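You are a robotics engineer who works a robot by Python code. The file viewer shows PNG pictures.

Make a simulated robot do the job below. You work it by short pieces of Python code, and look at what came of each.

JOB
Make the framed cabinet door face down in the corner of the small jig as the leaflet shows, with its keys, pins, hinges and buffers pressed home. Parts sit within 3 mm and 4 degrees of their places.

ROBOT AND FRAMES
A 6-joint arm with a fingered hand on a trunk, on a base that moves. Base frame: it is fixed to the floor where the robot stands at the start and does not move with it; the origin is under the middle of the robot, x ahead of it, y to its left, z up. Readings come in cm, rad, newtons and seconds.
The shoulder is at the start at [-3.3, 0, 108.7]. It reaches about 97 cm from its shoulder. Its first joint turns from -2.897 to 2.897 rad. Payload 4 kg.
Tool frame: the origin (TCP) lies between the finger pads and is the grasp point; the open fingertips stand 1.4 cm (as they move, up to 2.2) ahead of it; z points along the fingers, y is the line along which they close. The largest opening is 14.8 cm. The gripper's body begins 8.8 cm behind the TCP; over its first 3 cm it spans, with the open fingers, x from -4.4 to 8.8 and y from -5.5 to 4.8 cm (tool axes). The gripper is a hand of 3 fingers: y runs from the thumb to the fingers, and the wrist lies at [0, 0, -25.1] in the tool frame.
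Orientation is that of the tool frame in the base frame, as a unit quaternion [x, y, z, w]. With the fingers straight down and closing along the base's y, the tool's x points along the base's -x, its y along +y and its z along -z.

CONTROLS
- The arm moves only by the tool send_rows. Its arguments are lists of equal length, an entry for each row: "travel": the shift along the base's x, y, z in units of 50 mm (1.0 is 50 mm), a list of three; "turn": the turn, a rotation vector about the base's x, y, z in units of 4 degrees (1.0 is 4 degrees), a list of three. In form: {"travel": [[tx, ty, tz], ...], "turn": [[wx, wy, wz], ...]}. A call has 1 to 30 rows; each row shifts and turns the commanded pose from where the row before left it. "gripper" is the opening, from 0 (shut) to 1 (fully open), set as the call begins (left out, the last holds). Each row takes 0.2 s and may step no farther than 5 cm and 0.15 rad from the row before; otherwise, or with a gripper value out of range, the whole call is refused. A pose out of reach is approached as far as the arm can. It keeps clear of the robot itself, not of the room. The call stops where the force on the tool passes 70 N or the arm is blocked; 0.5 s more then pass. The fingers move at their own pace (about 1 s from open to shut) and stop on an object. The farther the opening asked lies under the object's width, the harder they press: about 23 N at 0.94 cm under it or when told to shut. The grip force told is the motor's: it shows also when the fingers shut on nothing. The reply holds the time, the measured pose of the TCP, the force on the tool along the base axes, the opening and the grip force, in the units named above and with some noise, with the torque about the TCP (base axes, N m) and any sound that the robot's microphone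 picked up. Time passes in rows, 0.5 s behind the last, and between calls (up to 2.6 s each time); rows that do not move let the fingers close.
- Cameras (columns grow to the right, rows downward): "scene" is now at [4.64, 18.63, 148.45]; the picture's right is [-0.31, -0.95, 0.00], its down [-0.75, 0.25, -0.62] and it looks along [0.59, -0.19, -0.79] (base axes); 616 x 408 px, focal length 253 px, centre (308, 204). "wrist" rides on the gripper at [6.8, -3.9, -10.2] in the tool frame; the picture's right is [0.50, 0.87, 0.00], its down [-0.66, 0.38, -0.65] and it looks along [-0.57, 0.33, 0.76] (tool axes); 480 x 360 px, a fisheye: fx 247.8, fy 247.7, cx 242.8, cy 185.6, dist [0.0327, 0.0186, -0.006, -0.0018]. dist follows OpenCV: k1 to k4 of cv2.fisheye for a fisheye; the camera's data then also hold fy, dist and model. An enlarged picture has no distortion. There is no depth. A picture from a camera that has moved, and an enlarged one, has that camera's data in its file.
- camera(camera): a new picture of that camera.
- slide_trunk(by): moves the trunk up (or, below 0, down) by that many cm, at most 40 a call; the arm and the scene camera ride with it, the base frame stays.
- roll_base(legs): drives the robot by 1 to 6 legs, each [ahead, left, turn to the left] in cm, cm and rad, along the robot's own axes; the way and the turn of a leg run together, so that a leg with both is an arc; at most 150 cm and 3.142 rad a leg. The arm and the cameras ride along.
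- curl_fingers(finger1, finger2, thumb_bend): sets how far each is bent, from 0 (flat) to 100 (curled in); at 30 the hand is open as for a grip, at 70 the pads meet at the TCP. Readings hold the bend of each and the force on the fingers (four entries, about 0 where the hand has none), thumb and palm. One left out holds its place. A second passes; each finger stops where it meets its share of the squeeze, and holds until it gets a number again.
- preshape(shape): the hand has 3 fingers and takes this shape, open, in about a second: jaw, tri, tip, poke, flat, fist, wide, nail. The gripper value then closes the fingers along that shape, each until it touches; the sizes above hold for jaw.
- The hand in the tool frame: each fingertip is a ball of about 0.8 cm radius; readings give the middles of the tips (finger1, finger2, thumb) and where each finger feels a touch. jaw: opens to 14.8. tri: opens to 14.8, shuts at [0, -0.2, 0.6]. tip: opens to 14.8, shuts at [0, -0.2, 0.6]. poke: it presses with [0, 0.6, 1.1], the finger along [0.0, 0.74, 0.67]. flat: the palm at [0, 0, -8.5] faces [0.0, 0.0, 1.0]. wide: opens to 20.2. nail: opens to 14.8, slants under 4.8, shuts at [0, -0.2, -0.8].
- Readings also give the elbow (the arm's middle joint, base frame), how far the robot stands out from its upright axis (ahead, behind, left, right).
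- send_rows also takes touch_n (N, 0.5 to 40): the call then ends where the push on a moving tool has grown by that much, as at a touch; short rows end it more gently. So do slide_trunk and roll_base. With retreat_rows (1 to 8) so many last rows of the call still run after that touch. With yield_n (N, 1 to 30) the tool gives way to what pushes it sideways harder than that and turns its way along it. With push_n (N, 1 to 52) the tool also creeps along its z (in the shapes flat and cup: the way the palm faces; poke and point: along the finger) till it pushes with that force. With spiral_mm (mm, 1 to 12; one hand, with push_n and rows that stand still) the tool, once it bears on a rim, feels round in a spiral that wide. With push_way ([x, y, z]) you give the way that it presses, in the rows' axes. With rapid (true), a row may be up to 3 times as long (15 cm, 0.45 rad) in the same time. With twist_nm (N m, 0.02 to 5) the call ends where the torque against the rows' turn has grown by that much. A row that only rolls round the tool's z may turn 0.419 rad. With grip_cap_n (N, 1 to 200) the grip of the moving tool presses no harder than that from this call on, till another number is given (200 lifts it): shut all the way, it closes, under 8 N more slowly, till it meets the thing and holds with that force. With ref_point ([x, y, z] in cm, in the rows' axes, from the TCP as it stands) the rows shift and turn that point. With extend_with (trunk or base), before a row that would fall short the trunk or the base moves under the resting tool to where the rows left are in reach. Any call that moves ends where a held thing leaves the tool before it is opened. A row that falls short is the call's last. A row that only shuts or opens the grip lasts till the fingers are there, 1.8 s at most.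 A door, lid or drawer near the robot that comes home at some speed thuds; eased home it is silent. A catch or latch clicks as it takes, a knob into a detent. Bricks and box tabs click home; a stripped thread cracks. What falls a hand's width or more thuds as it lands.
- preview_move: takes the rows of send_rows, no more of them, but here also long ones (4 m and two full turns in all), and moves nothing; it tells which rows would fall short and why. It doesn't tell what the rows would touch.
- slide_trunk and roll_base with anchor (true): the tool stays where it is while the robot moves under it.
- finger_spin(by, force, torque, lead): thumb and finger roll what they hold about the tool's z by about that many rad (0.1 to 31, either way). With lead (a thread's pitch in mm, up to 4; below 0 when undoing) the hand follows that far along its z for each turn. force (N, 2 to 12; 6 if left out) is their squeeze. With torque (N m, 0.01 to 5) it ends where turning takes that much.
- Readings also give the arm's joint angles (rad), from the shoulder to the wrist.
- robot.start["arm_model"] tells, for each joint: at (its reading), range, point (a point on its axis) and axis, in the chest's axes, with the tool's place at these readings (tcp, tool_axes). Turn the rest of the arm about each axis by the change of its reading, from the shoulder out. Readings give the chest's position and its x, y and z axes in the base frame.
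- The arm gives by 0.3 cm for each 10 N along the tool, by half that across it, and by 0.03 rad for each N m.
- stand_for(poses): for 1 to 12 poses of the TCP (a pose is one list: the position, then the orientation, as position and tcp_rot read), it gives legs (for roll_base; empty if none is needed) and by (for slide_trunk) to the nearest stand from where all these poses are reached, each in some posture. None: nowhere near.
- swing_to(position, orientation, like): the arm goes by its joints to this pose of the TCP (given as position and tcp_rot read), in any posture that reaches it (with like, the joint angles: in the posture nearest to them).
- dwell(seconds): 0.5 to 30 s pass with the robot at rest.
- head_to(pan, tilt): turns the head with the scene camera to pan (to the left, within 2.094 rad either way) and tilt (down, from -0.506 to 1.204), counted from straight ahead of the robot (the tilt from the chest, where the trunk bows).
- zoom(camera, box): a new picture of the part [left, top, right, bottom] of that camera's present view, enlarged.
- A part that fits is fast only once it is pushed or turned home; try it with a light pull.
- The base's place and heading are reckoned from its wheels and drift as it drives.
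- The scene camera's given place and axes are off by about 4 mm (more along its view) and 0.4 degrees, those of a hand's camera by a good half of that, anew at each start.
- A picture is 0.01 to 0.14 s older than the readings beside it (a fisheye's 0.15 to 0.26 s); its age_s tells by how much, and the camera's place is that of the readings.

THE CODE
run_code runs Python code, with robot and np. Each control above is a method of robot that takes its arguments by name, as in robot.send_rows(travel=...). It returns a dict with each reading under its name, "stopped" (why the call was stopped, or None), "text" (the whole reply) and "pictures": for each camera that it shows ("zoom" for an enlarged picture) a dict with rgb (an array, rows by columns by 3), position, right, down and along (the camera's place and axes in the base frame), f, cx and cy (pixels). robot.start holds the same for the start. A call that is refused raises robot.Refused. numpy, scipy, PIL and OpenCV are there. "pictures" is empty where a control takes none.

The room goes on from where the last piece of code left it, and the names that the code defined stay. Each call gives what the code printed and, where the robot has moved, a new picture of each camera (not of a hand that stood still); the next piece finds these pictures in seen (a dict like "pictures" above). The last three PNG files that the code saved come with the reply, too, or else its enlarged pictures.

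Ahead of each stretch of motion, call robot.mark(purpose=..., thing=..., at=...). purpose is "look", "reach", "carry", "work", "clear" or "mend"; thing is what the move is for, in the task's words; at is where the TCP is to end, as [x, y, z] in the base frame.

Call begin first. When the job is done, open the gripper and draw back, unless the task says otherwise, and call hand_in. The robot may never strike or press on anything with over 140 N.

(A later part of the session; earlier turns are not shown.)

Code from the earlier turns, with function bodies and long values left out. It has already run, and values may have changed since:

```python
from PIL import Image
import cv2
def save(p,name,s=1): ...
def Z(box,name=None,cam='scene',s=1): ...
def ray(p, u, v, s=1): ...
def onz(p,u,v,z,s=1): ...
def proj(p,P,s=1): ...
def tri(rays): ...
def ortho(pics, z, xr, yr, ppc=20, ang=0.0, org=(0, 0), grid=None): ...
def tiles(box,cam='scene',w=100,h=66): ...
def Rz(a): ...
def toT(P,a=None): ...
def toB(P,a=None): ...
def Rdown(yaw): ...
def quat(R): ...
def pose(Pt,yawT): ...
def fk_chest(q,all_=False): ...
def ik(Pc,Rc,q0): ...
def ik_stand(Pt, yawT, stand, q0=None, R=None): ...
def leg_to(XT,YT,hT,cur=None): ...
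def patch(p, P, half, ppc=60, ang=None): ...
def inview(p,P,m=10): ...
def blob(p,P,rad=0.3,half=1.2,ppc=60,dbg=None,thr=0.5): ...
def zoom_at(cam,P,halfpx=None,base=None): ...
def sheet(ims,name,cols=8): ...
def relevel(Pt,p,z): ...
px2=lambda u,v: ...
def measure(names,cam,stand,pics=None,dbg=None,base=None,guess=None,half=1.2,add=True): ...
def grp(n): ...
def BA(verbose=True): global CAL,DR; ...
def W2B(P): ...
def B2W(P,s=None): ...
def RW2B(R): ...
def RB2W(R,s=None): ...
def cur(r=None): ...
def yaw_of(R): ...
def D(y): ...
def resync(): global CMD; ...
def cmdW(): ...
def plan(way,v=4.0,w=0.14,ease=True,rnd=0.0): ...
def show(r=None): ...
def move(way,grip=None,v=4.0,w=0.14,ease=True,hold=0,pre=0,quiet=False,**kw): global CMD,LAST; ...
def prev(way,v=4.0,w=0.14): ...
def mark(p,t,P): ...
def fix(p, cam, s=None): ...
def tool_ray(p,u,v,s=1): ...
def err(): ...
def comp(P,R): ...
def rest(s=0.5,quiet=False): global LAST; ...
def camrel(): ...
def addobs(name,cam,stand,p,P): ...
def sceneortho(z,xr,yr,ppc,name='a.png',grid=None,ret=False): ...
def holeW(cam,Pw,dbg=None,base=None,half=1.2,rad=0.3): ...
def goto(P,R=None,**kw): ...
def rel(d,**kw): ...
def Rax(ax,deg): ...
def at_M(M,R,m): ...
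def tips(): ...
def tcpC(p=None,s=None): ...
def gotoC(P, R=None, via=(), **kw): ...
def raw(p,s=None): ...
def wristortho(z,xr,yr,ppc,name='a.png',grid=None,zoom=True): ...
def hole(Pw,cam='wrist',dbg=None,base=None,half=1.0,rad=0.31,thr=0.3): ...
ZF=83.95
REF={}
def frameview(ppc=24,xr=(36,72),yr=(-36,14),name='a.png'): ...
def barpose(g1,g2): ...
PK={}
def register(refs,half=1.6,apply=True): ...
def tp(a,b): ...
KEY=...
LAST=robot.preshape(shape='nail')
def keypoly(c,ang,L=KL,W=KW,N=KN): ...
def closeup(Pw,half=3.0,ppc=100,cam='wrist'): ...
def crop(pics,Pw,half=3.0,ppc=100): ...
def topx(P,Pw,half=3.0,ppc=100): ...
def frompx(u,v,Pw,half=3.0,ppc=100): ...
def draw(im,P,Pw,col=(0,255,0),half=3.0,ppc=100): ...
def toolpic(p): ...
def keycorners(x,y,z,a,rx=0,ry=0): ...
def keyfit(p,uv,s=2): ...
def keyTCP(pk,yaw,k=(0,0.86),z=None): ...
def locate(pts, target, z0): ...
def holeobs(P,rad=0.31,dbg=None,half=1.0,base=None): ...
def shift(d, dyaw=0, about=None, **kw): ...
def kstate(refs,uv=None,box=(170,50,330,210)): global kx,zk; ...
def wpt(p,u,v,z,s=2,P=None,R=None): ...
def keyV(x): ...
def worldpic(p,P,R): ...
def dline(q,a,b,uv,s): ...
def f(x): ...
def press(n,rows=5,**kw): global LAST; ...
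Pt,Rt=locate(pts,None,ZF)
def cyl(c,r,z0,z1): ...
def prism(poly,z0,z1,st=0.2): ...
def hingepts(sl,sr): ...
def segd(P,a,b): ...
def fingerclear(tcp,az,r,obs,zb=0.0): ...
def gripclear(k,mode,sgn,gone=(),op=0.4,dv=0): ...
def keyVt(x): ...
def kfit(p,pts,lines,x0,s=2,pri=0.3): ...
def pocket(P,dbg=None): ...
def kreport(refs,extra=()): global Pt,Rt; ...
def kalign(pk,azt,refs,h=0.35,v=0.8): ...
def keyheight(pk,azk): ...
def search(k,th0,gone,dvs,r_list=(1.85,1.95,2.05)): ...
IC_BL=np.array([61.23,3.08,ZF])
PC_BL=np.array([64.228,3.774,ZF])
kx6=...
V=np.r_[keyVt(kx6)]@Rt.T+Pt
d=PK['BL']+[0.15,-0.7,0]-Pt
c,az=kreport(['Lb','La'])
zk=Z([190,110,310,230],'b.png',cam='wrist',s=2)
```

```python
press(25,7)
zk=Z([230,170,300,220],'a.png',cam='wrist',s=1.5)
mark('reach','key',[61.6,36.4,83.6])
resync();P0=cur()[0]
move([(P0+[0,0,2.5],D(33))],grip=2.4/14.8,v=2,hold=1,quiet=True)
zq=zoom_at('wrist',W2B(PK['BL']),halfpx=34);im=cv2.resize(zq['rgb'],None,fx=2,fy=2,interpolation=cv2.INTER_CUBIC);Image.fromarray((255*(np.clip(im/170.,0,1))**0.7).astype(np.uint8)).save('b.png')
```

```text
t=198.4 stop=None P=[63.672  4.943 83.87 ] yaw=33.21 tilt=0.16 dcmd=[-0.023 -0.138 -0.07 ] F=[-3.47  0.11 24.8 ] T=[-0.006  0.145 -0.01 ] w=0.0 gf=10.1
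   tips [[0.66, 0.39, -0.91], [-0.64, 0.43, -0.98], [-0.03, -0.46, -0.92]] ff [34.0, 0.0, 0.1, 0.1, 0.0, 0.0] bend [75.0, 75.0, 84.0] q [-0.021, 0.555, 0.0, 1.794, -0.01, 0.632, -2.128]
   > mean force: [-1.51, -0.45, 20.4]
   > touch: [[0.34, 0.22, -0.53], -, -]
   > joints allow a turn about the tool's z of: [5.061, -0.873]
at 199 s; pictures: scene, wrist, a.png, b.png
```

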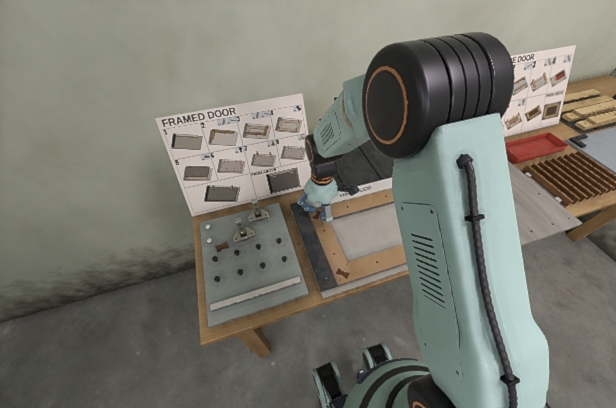

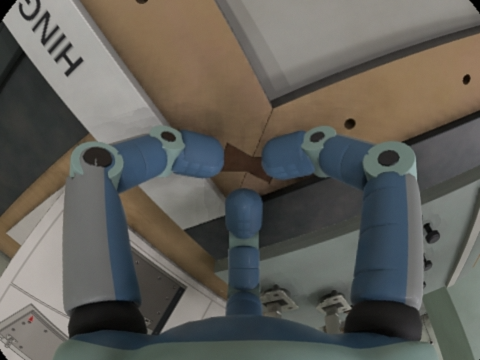

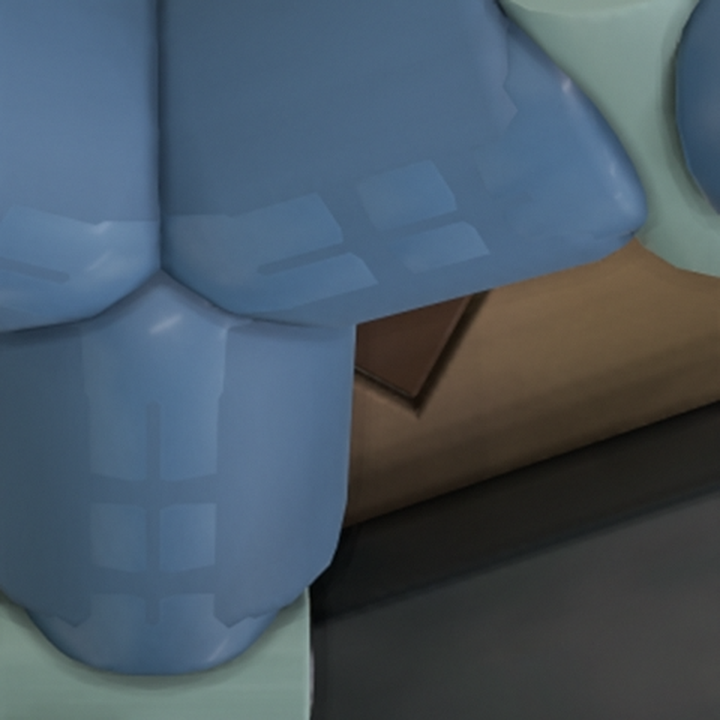

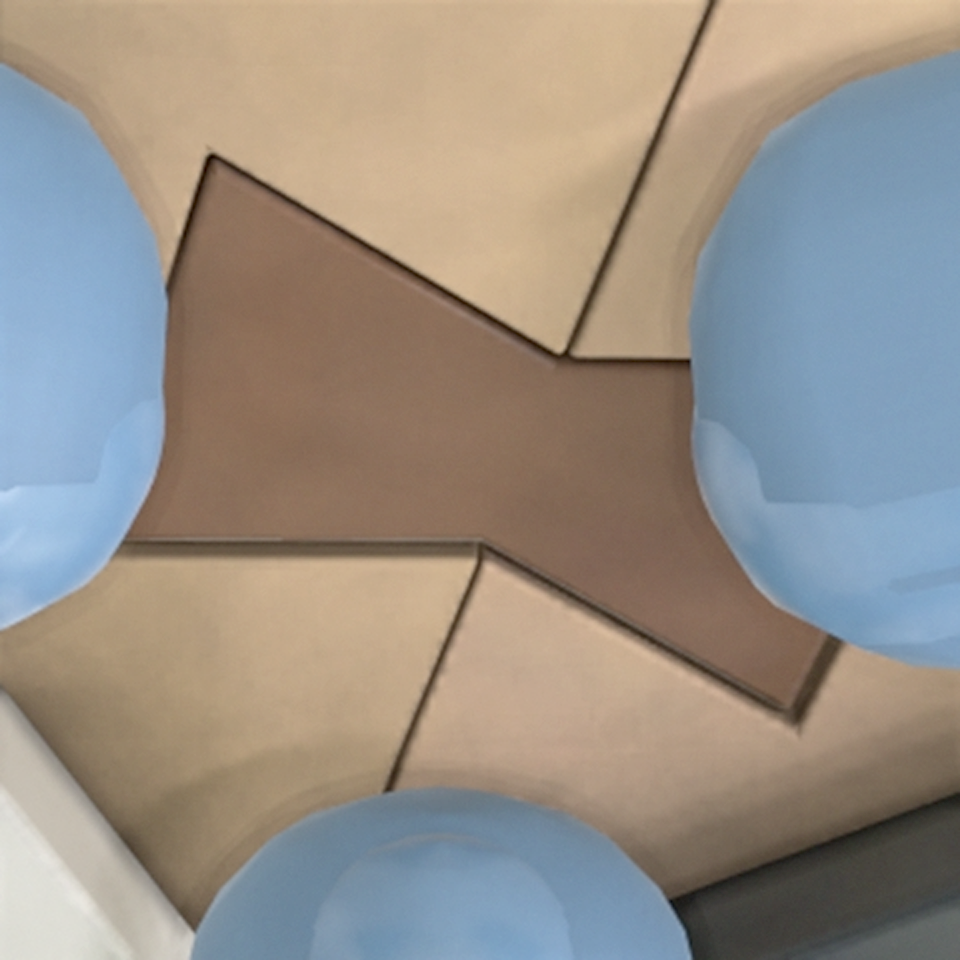

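```python
resync()
way=[([63,8,91],D(0)),([61.5,22,93],D(-90)),([61.6,35,93],D(-165)),([61.6,36.35,91.5],D(-171)),([61.6,36.35,86.0],D(-171))]
tr,tu,_,_=plan(way,4.0,0.148);print(len(tr));prev(way,w=0.148)
move(way,hold=2,w=0.148);print(tcpC()[0])
c,a=KEY['K3'];pics=closeup(c,4.5);im=crop(pics,c,4.5,80);im=np.clip(im*1.4,0,255).astype(np.uint8);draw(im,keypoly(c,a),c,half=4.5,ppc=80);Image.fromarray(im).save('a.png')
```

```text
27
27 every row is in reach
fingertips at the last pose, as now bent (base frame): [[53.8, 48.6, 86.6], [50.6, 47.3, 86.6], [51.0, 50.8, 86.6]]
t=205.3 stop=None P=[61.593 36.307 85.87 ] yaw=-170.72 tilt=0.26 dcmd=[-0.007 -0.043 -0.13 ] F=[ 0.07   0.292 -0.6  ] T=[-0.022 -0.005  0.01 ] w=2.25 gf=0.0
   tips [[1.73, 1.0, -0.81], [-1.68, 0.97, -0.92], [0.05, -2.0, -0.78]] ff [0.0, 0.0, 0.0, 0.0, 0.0, 0.1] bend [69.0, 69.0, 57.0] q [-0.597, 0.695, 0.0, 1.477, -0.12, 0.845, 2.075]
   > mean force: [0.13, 0.09, -0.46]
   > joints allow a turn about the tool's z of: [0.873, -5.061]
[61.594 36.25  85.809]
at 205 s; pictures: scene, wrist, a.png
```

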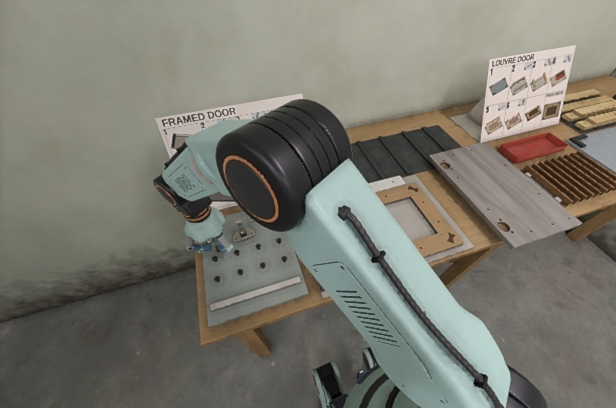

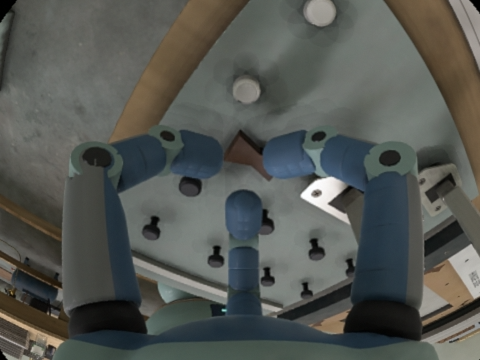

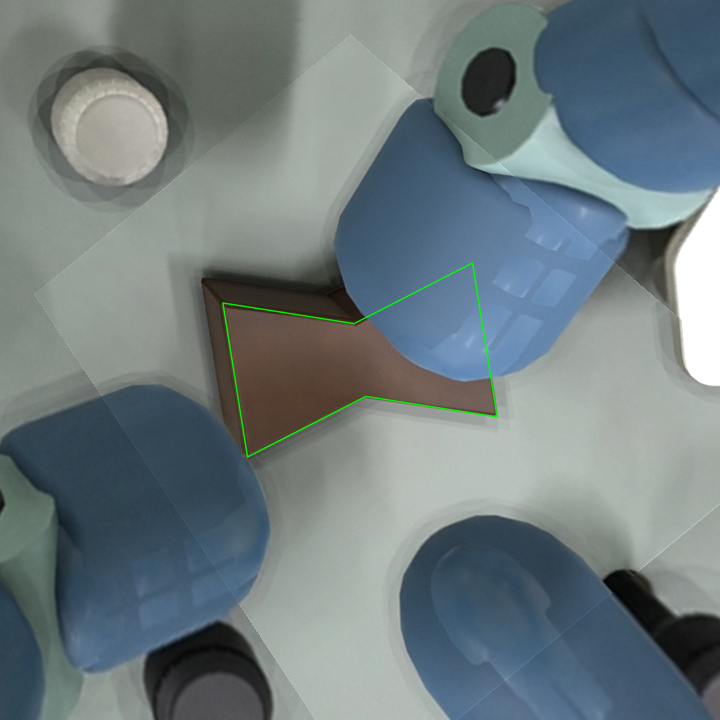

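```python
shift([-0.1,0.05,-1.3],v=1.0,quiet=True)
shift([0,0,-1.5],v=0.2,ease=False,touch_n=2)
print(tcpC()[0])
if LAST['stopped'] and cur()[0][2]<83.75:
    move([],grip=0,hold=5,grip_cap_n=5)
    mark('carry','key',[63.85,-29,84.0])
    shift([0,0,2.0],v=0.8,ease=False,hold=1)
zk=Z([190,110,310,230],'b.png',cam='wrist',s=2);
```

```text
t=208.2 stop=stopped in row 7: the force on the tool changed by as much as was asked; the commanded pose now lies on the row's line, as far along as the tool got P=[61.456 36.505 83.58 ] yaw=-170.72 tilt=0.11 dcmd=[-0.044  0.105  0.38 ] F=[0.552 0.588 1.   ] T=[ 0.007 -0.012  0.   ] w=2.39 gf=0.0
   tips [[1.73, 1.0, -0.81], [-1.68, 0.97, -0.92], [0.05, -2.0, -0.78]] ff [0.2, 0.0, 0.1, 0.0, 0.3, 0.0] bend [69.0, 69.0, 57.0] q [-0.595, 0.733, 0.0, 1.477, -0.124, 0.806, 2.079]
   > joints allow a turn about the tool's z of: [0.873, -5.061]
   > stopped in row 7: the force on the tool changed by as much as was asked; the commanded pose now lies on the row's line, as far along as the tool got
[61.6   36.452 83.484]
t=209.5 stop=None P=[61.434 36.459 83.57 ] yaw=-170.72 tilt=0.26 dcmd=[-0.021 -0.046 -0.01 ] F=[ 0.171 -0.144  0.2  ] T=[ 0.007 -0.012 -0.02 ] w=1.26 gf=5.0
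   tips [[1.22, 0.53, -0.85], [-1.2, 0.64, -0.91], [0.02, -1.43, -0.91]] ff [3.9, 4.0, 0.1, 0.1, 3.1, 0.0] bend [72.0, 72.0, 60.0] q [-0.595, 0.731, 0.0, 1.48, -0.124, 0.805, 2.079]
   > mean force: [-0.03, -0.2, 0.29]
   > touch: [[0.63, 0.5, -0.88], [-0.67, 0.45, -0.66], [-0.04, -0.68, -0.9]]
   > joints allow a turn about the tool's z of: [0.873, -5.061]
t=210.4 stop=None P=[61.525 36.365 85.74 ] yaw=-170.72 tilt=0.11 dcmd=[ 0.069 -0.14   0.16 ] F=[ 0.144  0.171 -0.8  ] T=[ 0.01  -0.002  0.   ] w=1.25 gf=4.9
   tips [[1.22, 0.53, -0.85], [-1.2, 0.64, -0.91], [0.02, -1.43, -0.91]] ff [3.9, 4.0, 0.0, 0.1, 3.0, 0.0] bend [72.0, 72.0, 60.0] q [-0.597, 0.696, 0.0, 1.478, -0.12, 0.838, 2.075]
   > touch: [[0.59, 0.49, -0.81], [-0.62, 0.5, -0.82], [-0.01, -0.76, -0.92]]
   > joints allow a turn about the tool's z of: [0.873, -5.061]
at 210 s; pictures: scene, wrist, b.png
```

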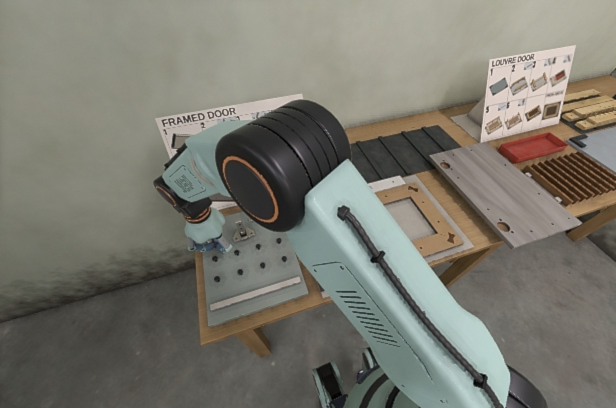

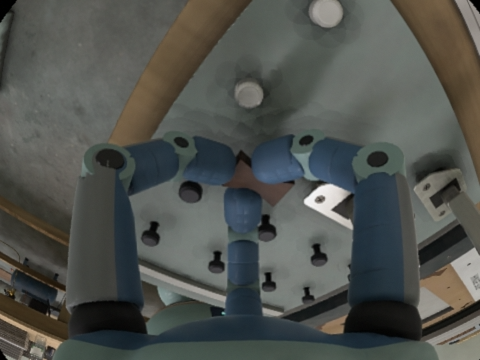

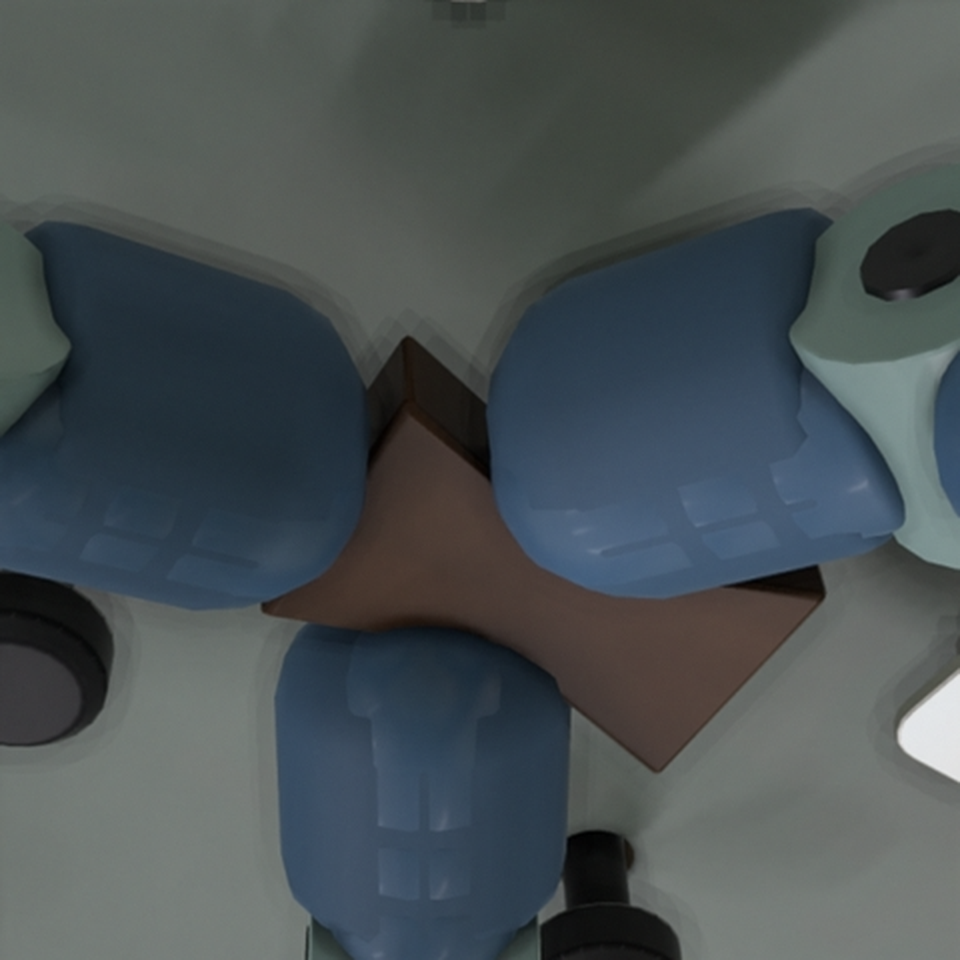

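```python
kx6=kfit(zk,[(3,(410,400)),(9,(408,336)),(2,(261,610)),(0,(658,773)),(5,(826,596))],[],[0,0.86,-0.8,88,0,0])
yw=45.3+kx6[3]-180;print(yw)
G=keyTCP(PK['BR'],yw,k=kx6[:2],z=85.8);print(G)
resync();P0=cur()[0]
way=[([57,36,87.8],D(-171)),([54.5,30,88],D(-165)),([56,10,88],D(-125)),([G[0]-1,G[1]+4,87],D(yw-3)),(G,D(yw))]
prev(way,v=3.3)
move(way,v=3.3,hold=2)
dbg=[];pts=[o for o in [holeobs(REF[r],dbg=dbg) for r in ('Ra','Rb','Hb','Ha','wsR')] if o];print([p[0] for p in pts]);sheet(dbg,'a.png')
zk=Z([170,60,330,220],'b.png',cam='wrist',s=2);
```

```text
kfit [ 0.16   0.871 -0.761 89.937 -0.709  0.524] 1.9
-44.76299945516388
[ 63.355 -29.718  85.8  ]
23 every row is in reach
fingertips at the last pose, as now bent (base frame): [[68.2, -13.8, 86.6], [70.3, -15.0, 86.6], [68.2, -16.1, 86.6]]
t=215.5 stop=None P=[ 63.297 -29.804  85.72 ] yaw=-44.89 tilt=0.47 dcmd=[-0.058 -0.085 -0.08 ] F=[ 0.973 -0.233 -0.1  ] T=[ 0.032  0.003 -0.04 ] w=1.25 gf=5.0
   tips [[1.22, 0.53, -0.85], [-1.25, 0.61, -0.9], [0.03, -1.42, -0.81]] ff [4.0, 3.7, 0.1, 0.0, 2.4, 0.0] bend [72.0, 72.0, 60.0] q [0.602, 0.754, 0.0, 1.36, 0.127, 0.897, -1.471]
   > mean force: [0.23, 0.11, -0.08]
   > touch: [[0.55, 0.49, -0.8], [-0.59, 0.55, -0.74], [-0.04, -0.86, -0.84]]
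   > joints allow a turn about the tool's z of: [4.363, -1.396]
[array([ 57.798, -28.988,  83.95 ]), array([ 63.827, -18.685,  83.95 ])]
at 216 s; pictures: scene, wrist, a.png, b.png
```

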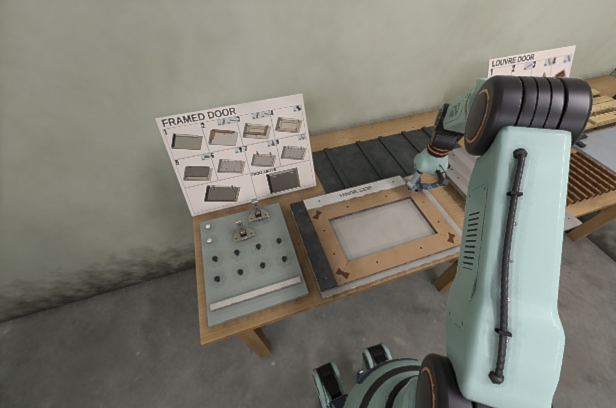

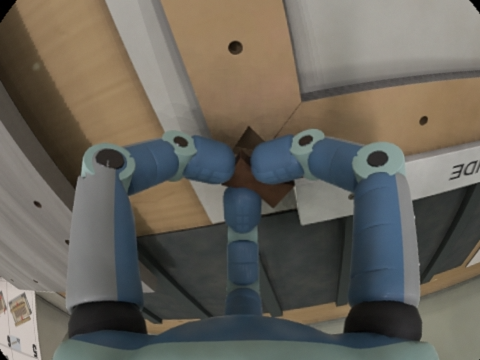

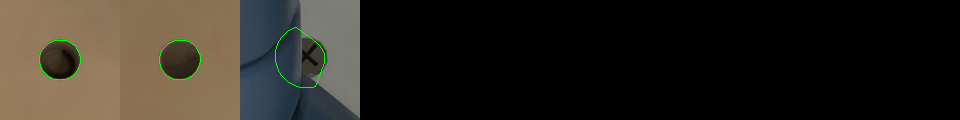

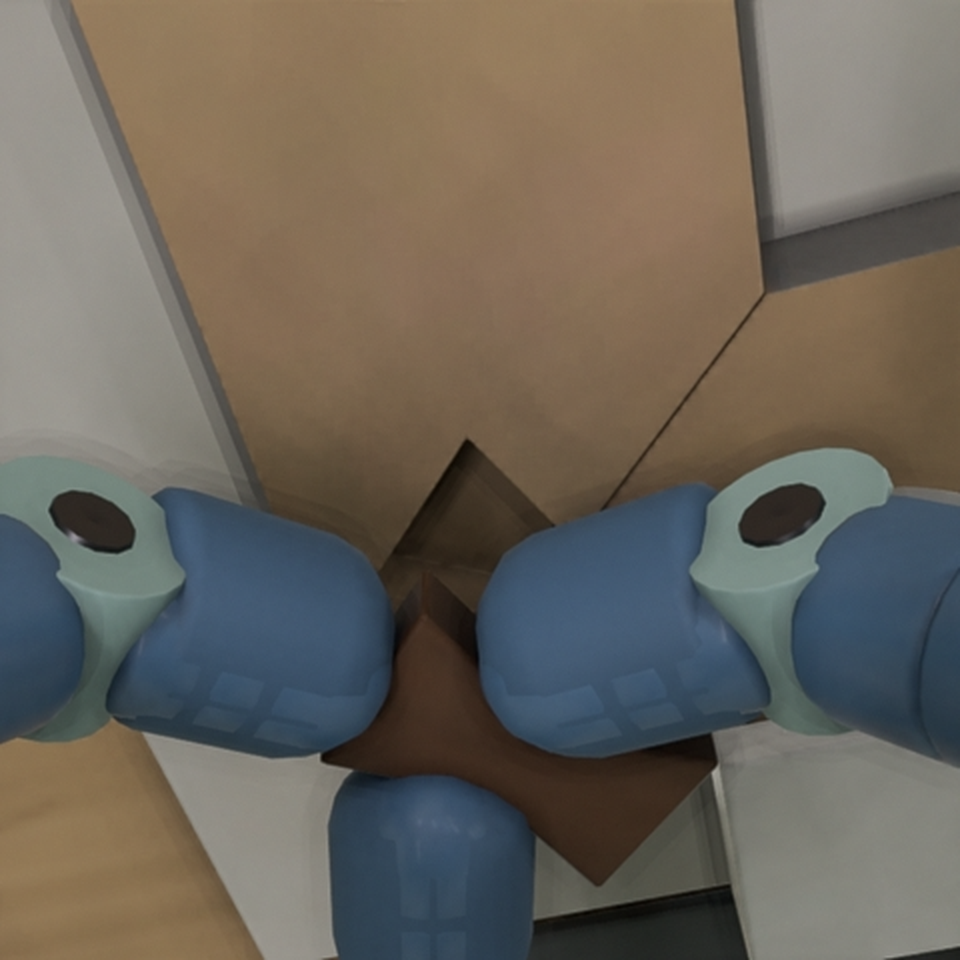

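```python
kx6=kfit(zk,[(3,(425,614)),(9,(427,571)),(2,(320,763)),(0,(598,887)),(5,(718,763))],[],kx6)
c,az=kreport(['Ra','Hb'])
pc=keypoly(PK['BR'],45.3,1.62,1.0,0.49);print(pc[2]);PC_BR=wpt(zk,468,437,ZF);IC_BR=wpt(zk,765,294,ZF);print(PC_BR,IC_BR)
c,az=kalign(PK['BR'],45.3,['Ra','Hb'],h=0.35)
shift([*(PK['BR']-c)[:2]*0.7,-0.05],(45.3-az+90)%180-90,about=kx6[:3],ease=False,quiet=True)
shift([0,0,-0.7],v=0.1,ease=False,touch_n=1.8)
rest(0.5,True)
c,az=kreport(['Ra','Hb'])
zk=Z([190,90,310,210],'b.png',cam='wrist',s=2);
```

```text
kfit [ 0.165  0.847 -0.825 90.381  1.583  0.114] 1.0
locate dP [ 0.267 -0.256  0.089] dyaw 0.14 res mrad 0.0
2 pts TCP [ 63.54  -30.182  85.778] key bottom centre [ 64.032 -29.451  85.891] az 44.86 lowest 1.8816266635040506
[ 62.005 -29.435]
[ 62.01  -29.389  83.95 ] [ 61.32  -26.407  83.95 ]
locate dP [ 0.267 -0.257  0.09 ] dyaw 0.14 res mrad 0.0
2 pts TCP [ 63.54  -30.183  85.778] key bottom centre [ 64.032 -29.451  85.891] az 44.86 lowest 1.882031054812657
locate dP [ 0.331 -0.445 -0.032] dyaw -0.09 res mrad 0.0
2 pts TCP [ 63.496 -29.666  84.159] key bottom centre [ 63.983 -28.931  84.272] az 45.21 lowest 0.26197802954968097
t=218.5 stop=stopped in row 3: the force on the tool changed by as much as was asked; the commanded pose now lies on the row's line, as far along as the tool got P=[ 63.206 -29.37   83.89 ] yaw=-44.31 tilt=0.51 dcmd=[ 0.111 -0.072  0.431] F=[0.07  0.292 0.3  ] T=[ 0.026  0.025 -0.01 ] w=1.34 gf=5.4
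   tips [[1.22, 0.53, -0.85], [-1.25, 0.61, -0.9], [0.01, -1.39, -1.01]] ff [4.4, 4.4, 0.1, 0.0, 2.6, 0.0] bend [72.0, 72.0, 60.0] q [0.595, 0.773, 0.0, 1.381, 0.131, 0.855, -1.477]
   > touch: [[0.69, 0.5, -0.79], [-0.54, 0.53, -0.76], [-0.01, -0.71, -0.88]]
   > joints allow a turn about the tool's z of: [4.363, -1.396]
   > stopped in row 3: the force on the tool changed by as much as was asked; the commanded pose now lies on the row's line, as far along as the tool got
locate dP [ 0.273 -0.387  0.055] dyaw -0.01 res mrad 0.0
2 pts TCP [ 63.367 -29.732  83.935] key bottom centre [ 63.853 -28.997  84.047] az 45.28 lowest 0.039263848865005
at 219 s; pictures: scene, wrist, b.png
```

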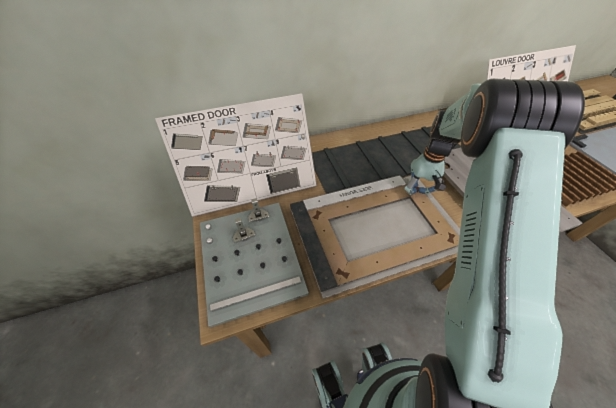

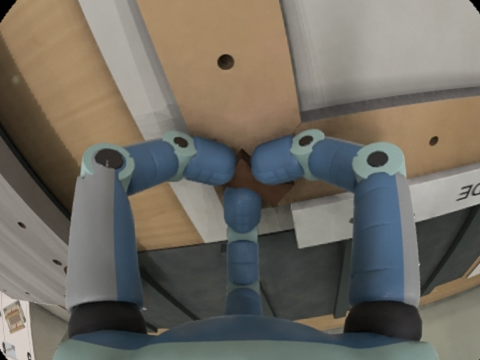

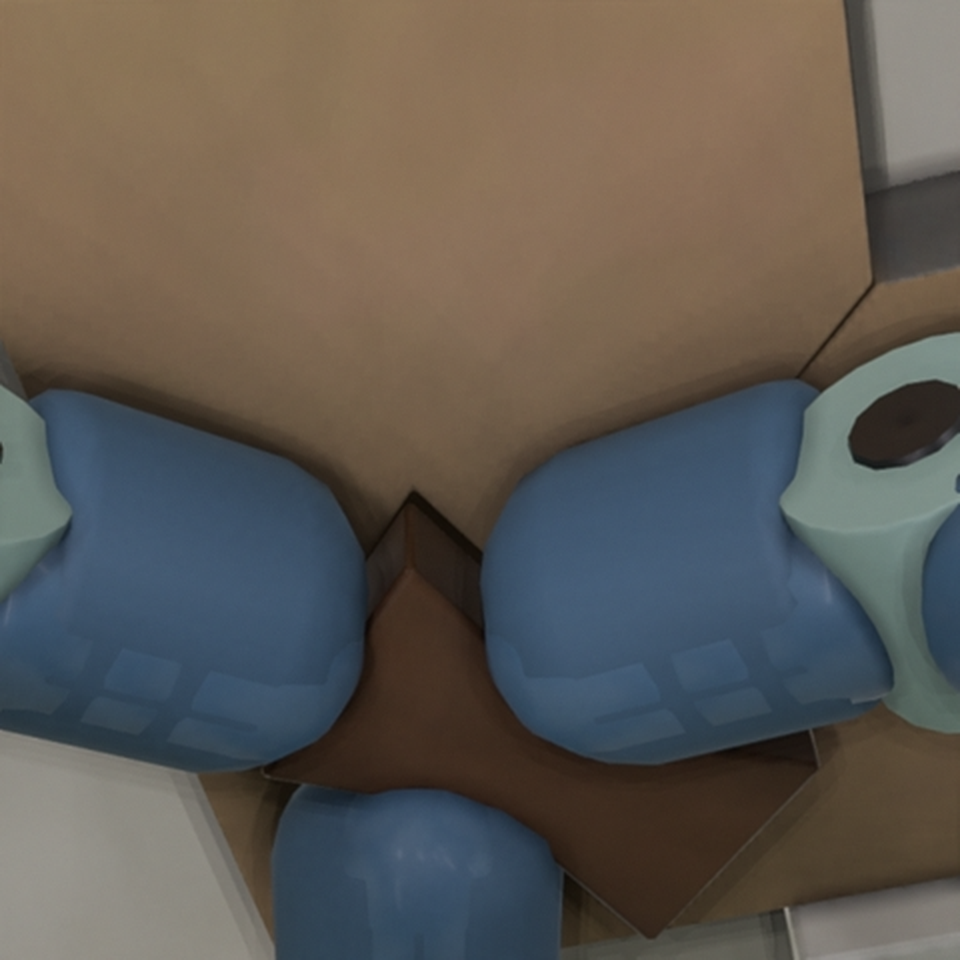

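```python
move([],grip=1.75/14.8,hold=2,quiet=True)
mark('work','key',[63.85,-29,84.0])
shift([0,0,1.3],v=1.0,hold=1,quiet=True)
zk=Z([190,80,310,200],'b.png',cam='wrist',s=2);c,az=kreport(['Ra','Hb'])
```

```text
locate dP [ 0.376 -0.331 -0.186] dyaw 0.05 res mrad 0.0
2 pts TCP [ 63.375 -29.725  85.009] key bottom centre [ 63.861 -28.989  85.122] az 45.31 lowest 1.114320477160888
at 221 s; pictures: scene, wrist, b.png
```

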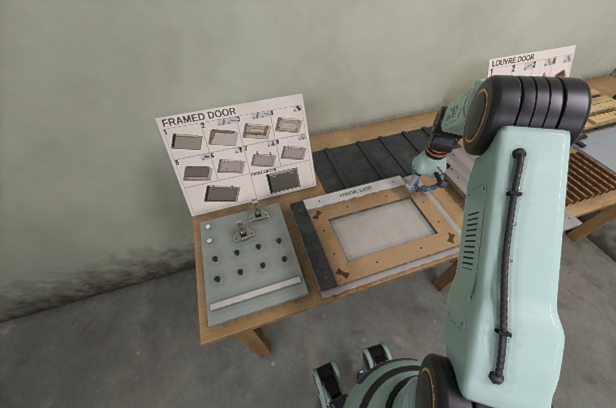

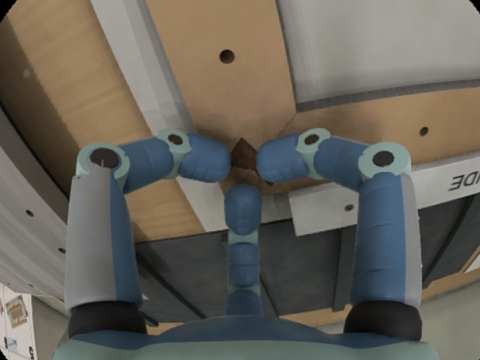

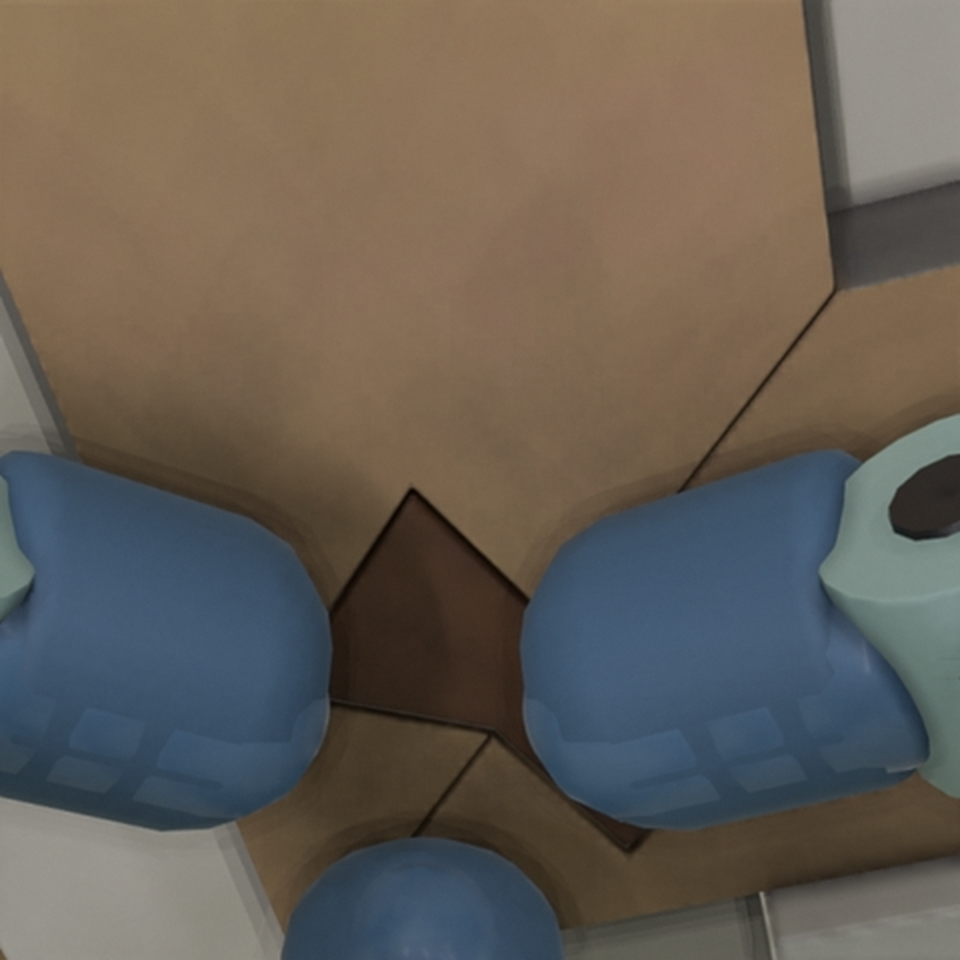

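```python
zq0=zoom_at('wrist',W2B(PK['BR']),halfpx=30)
resync();d=PK['BR']+[-0.3,-0.3,0]-Pt;d[2]=-0.3
shift(d,grip=0,v=0.8,hold=2,grip_cap_n=10,quiet=True)
shift([0,0,-1.2],v=0.2,ease=False,touch_n=3)
press(25,7)
mark('clear','key',[63.5,-29.5,87])
resync();P0=cur()[0]
move([(P0+[-0.2,-0.4,1.5],None)],grip=2.2/14.8,v=1.5,hold=1,quiet=True)
zq=zoom_at('wrist',W2B(PK['BR']),halfpx=30)
im=np.hstack([zq0['rgb'],zq['rgb']]);Image.fromarray((255*(np.clip(cv2.resize(im,None,fx=1.6,fy=1.6,interpolation=cv2.INTER_CUBIC)/170.,0,1))**0.7).astype(np.uint8)).save('a.png')
for k in ('Ha','Hb','La','Lb','Fa','Fb','Ra','Rb'): print(k,hole(REF[k],'scene'),REF[k])
sceneortho(ZF,(38,72),(-36,14),24,name='b.png')
```

```text
t=224.3 stop=stopped in row 6: the force on the tool changed by as much as was asked; the commanded pose now lies on the row's line, as far along as the tool got P=[ 63.153 -28.946  83.98 ] yaw=-44.31 tilt=0.51 dcmd=[-0.127 -0.173  0.38 ] F=[-0.311 -0.44   0.6  ] T=[-0.034  0.029  0.   ] w=0.02 gf=10.3
   tips [[0.57, 0.41, -0.88], [-0.64, 0.33, -0.82], [0.02, -0.6, -0.87]] ff [0.1, 0.0, 0.0, 0.1, 0.1, 0.1] bend [75.0, 75.0, 64.0] q [0.586, 0.768, 0.0, 1.386, 0.129, 0.853, -1.47]
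   > joints allow a turn about the tool's z of: [4.363, -1.396]
   > stopped in row 6: the force on the tool changed by as much as was asked; the commanded pose now lies on the row's line, as far along as the tool got
t=225.9 stop=None P=[ 63.234 -28.822  83.9  ] yaw=-44.41 tilt=0.89 dcmd=[ 0.081  0.125 -0.08 ] F=[-3.07   1.351 23.6  ] T=[ 0.061 -0.045  0.02 ] w=0.02 gf=10.5
   tips [[0.62, 0.25, -0.92], [-0.49, 0.4, -0.99], [0.02, -0.6, -0.87]] ff [32.2, 0.0, 0.0, 0.0, 0.1, 0.0] bend [75.0, 75.0, 64.0] q [0.586, 0.773, 0.0, 1.384, 0.133, 0.845, -1.473]
   > mean force: [-1.97, 0.74, 19.68]
   > touch: [[0.46, 0.2, -0.36], -, -]
   > joints allow a turn about the tool's z of: [4.363, -1.396]
Ha [63.807 -4.637 83.95 ] [63.79 -4.64 83.95]
Hb [ 63.826 -18.691  83.95 ] [ 63.827 -18.685  83.95 ]
La [57.713  5.631 83.95 ] [57.712  5.632 83.95 ]
Lb [49.702  5.617 83.95 ] [49.691  5.614 83.95 ]
Fa [43.619 -4.669 83.95 ] [43.6   -4.675 83.95 ]
Fb [ 43.651 -18.732  83.95 ] [ 43.645 -18.735  83.95 ]
Ra [ 57.812 -29.009  83.95 ] [ 57.798 -28.988  83.95 ]
Rb [ 49.784 -29.012  83.95 ] [ 49.767 -28.989  83.95 ]
at 227 s; pictures: scene, wrist, a.png, b.png
```

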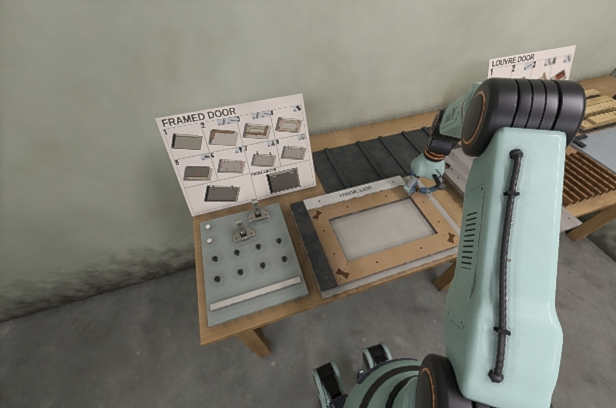

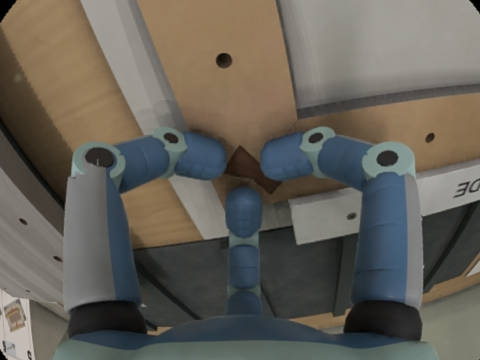

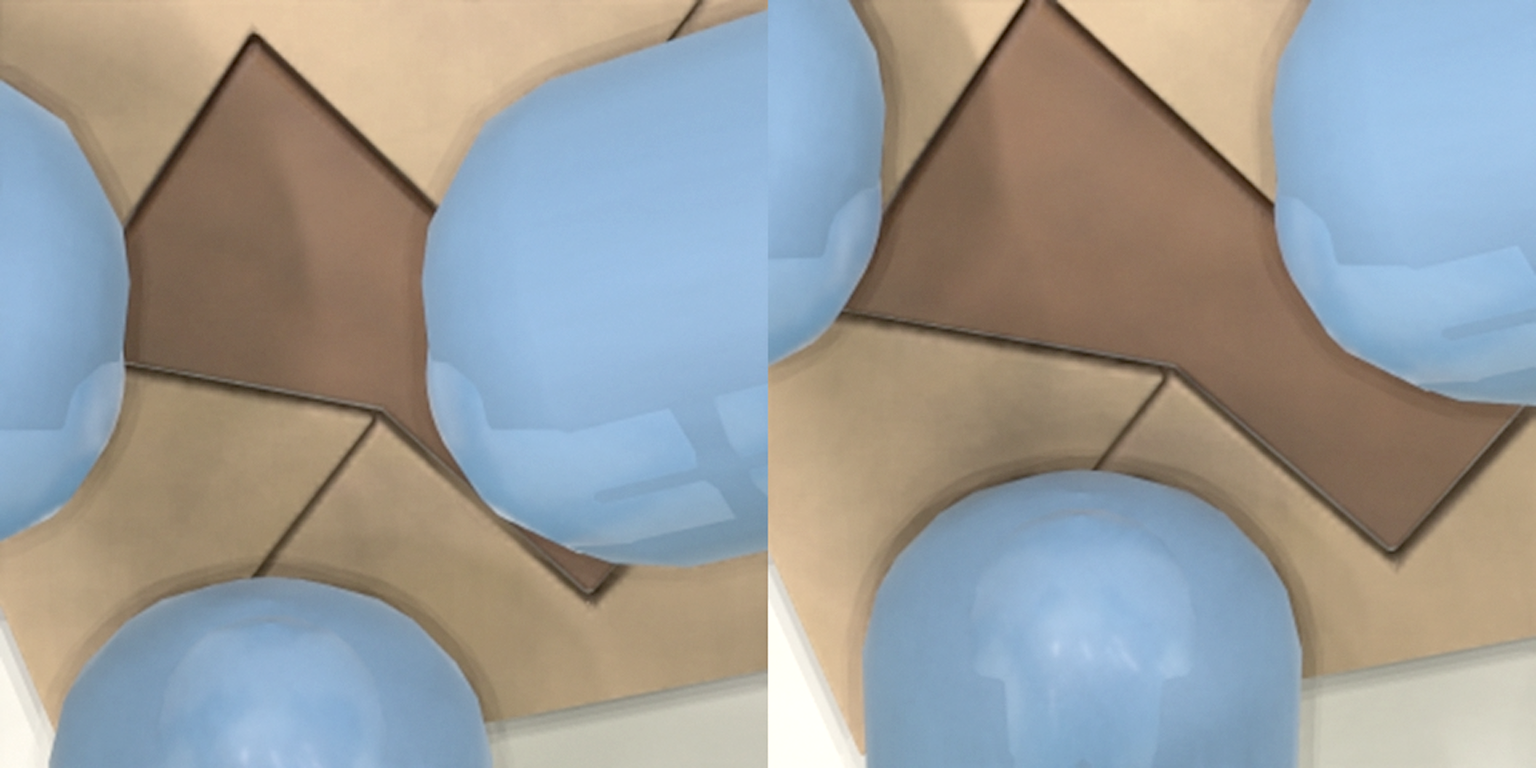

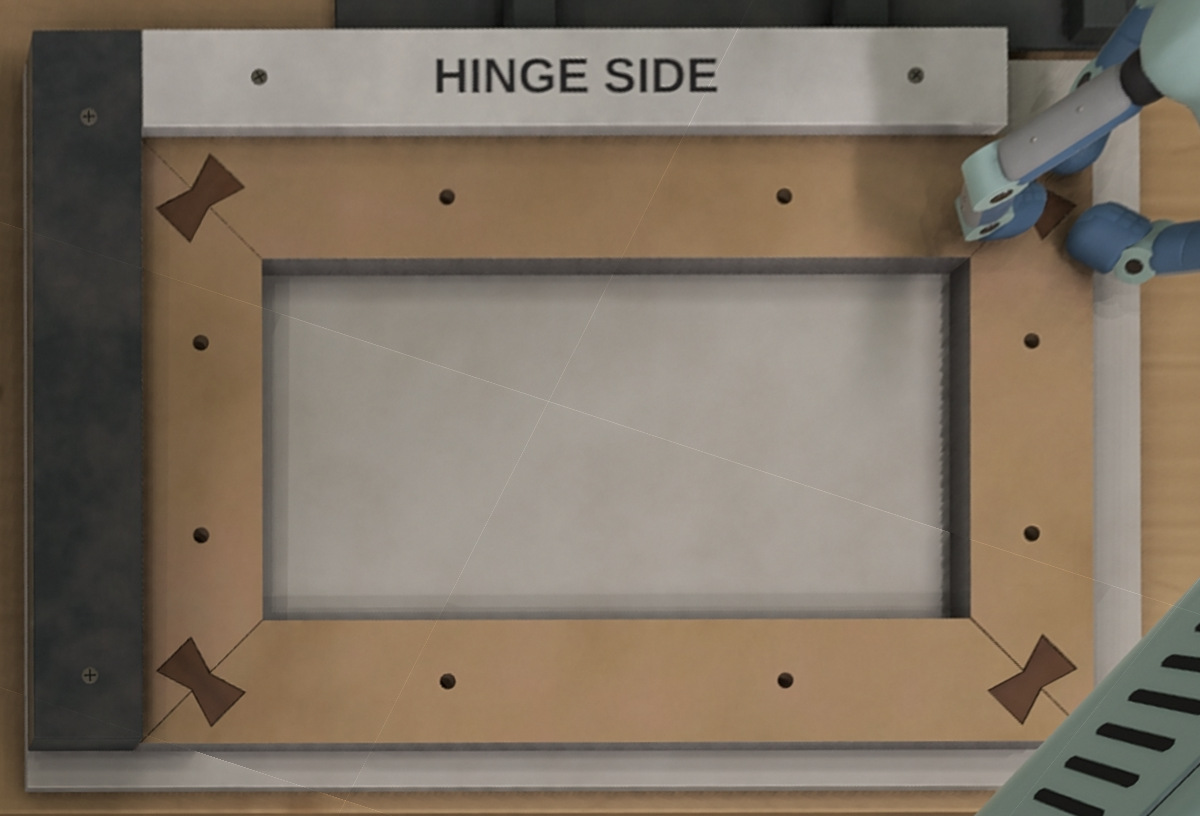

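```python
import inspect
b=robot.camera(camera='scene')['pictures']['scene'];save(b,'a.png',2)
w_=robot.camera(camera='wrist')['pictures']['wrist'];save(w_,'b.png',2)
print(LAST['text'])
```

```text
time_s: 226.9
position: [68.61, -14.51, 84.21]
tcp_rot: [0.266, 0.964, 0.004, 0.002]
force: [0.3, -0.2, 0.5]
ft_torque: [-0.02, 0.0, 0.02]
grip_width: 2.06
gripper_force: 0.0
shape: nail
bend: [70.0, 70.0, 57.0]
finger forces: [0.0, 0.0, 0.0, 0.1, 0.0, 0.0]
fingertips: [[1.61, 0.95, -0.78], [-1.59, 0.93, -0.82], [0.05, -1.89, -0.85]]
joint angles: [0.593, 0.766, 0.0, 1.381, 0.129, 0.86, -1.475]
elbow: [42.06, -2.87, 128.89]
joints allow a turn about the tool's z of: [4.363, -1.396]
trunk travel left (down, up): [-24.0, 7.7]
robot x, y, heading: [15.38, 7.18, 0.23]
stands out: [54.3, 29.7, 35.2, 39.2]
chest position: [8.99, 5.64, 109.22]
chest axes: [[0.9613, 0.2237, -0.1609], [-0.2267, 0.974, 0.0], [0.1567, 0.0365, 0.987]]
head pan, tilt: [-0.318, 0.906]
at 227 s; pictures: a.png, b.png
```

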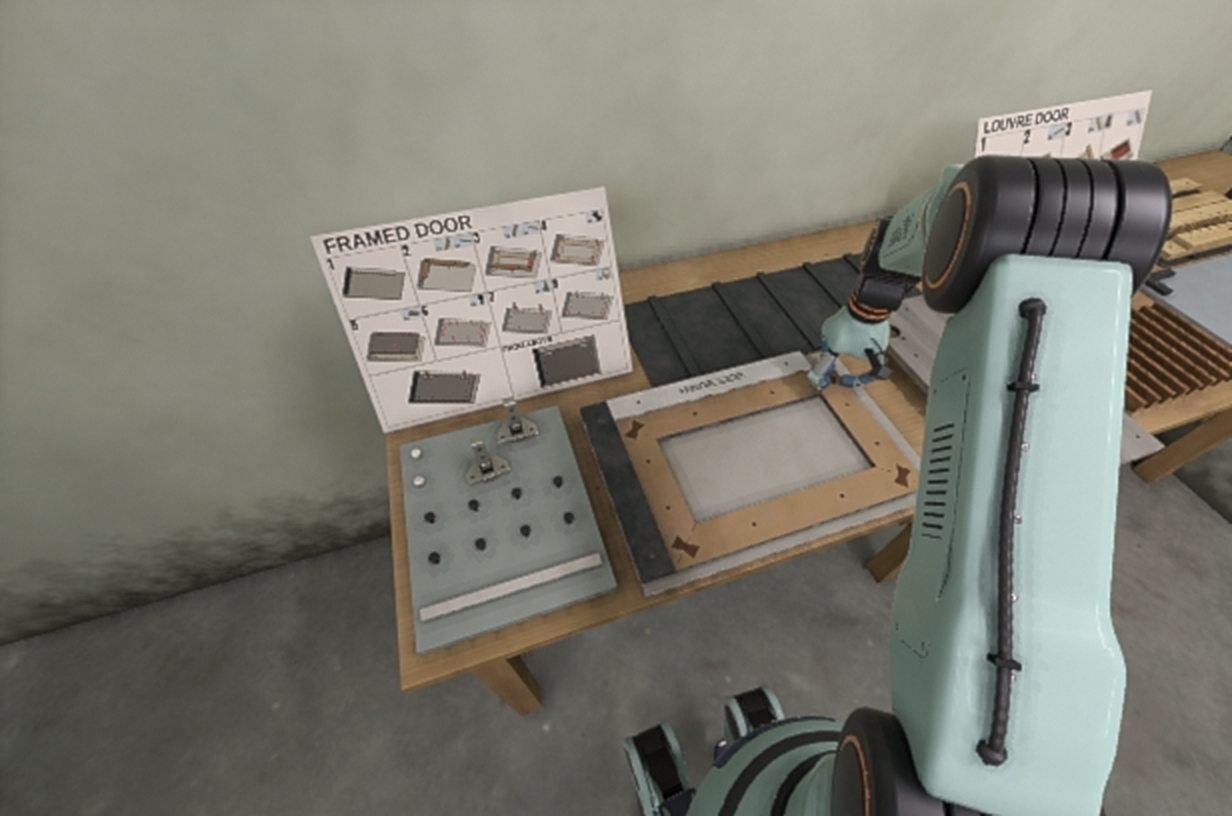

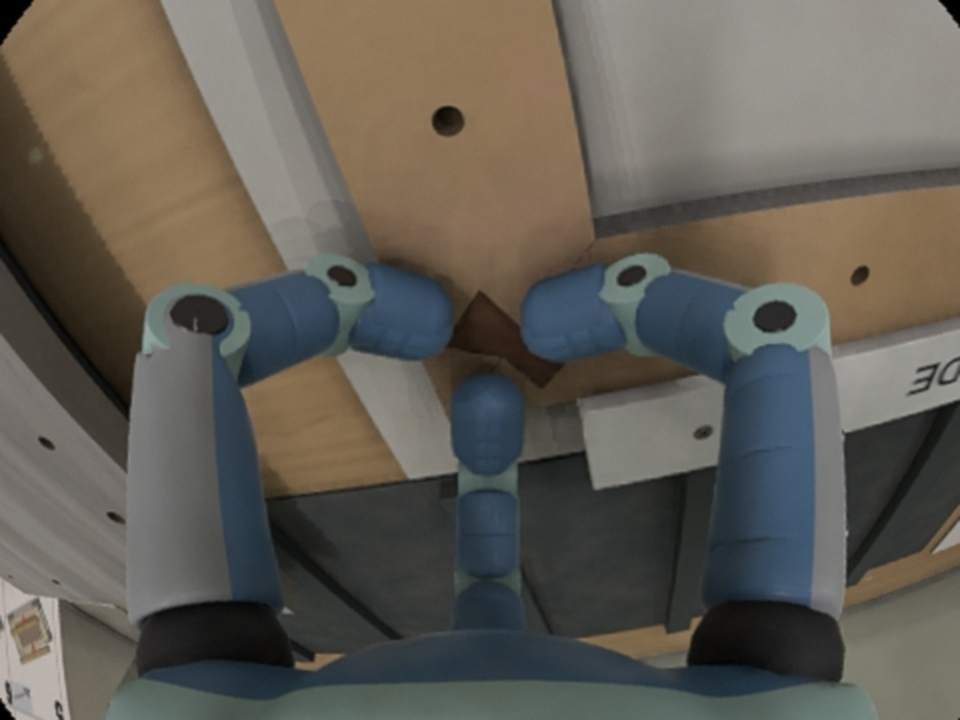

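```python
Z([165,140,250,200],'a.png',s=2)
Z([240,125,325,190],'b.png',s=2)
wp=Z([0,150,120,360],'c.png',cam='wrist',s=2)
```

```text
at 227 s; pictures: a.png, b.png, c.png
```

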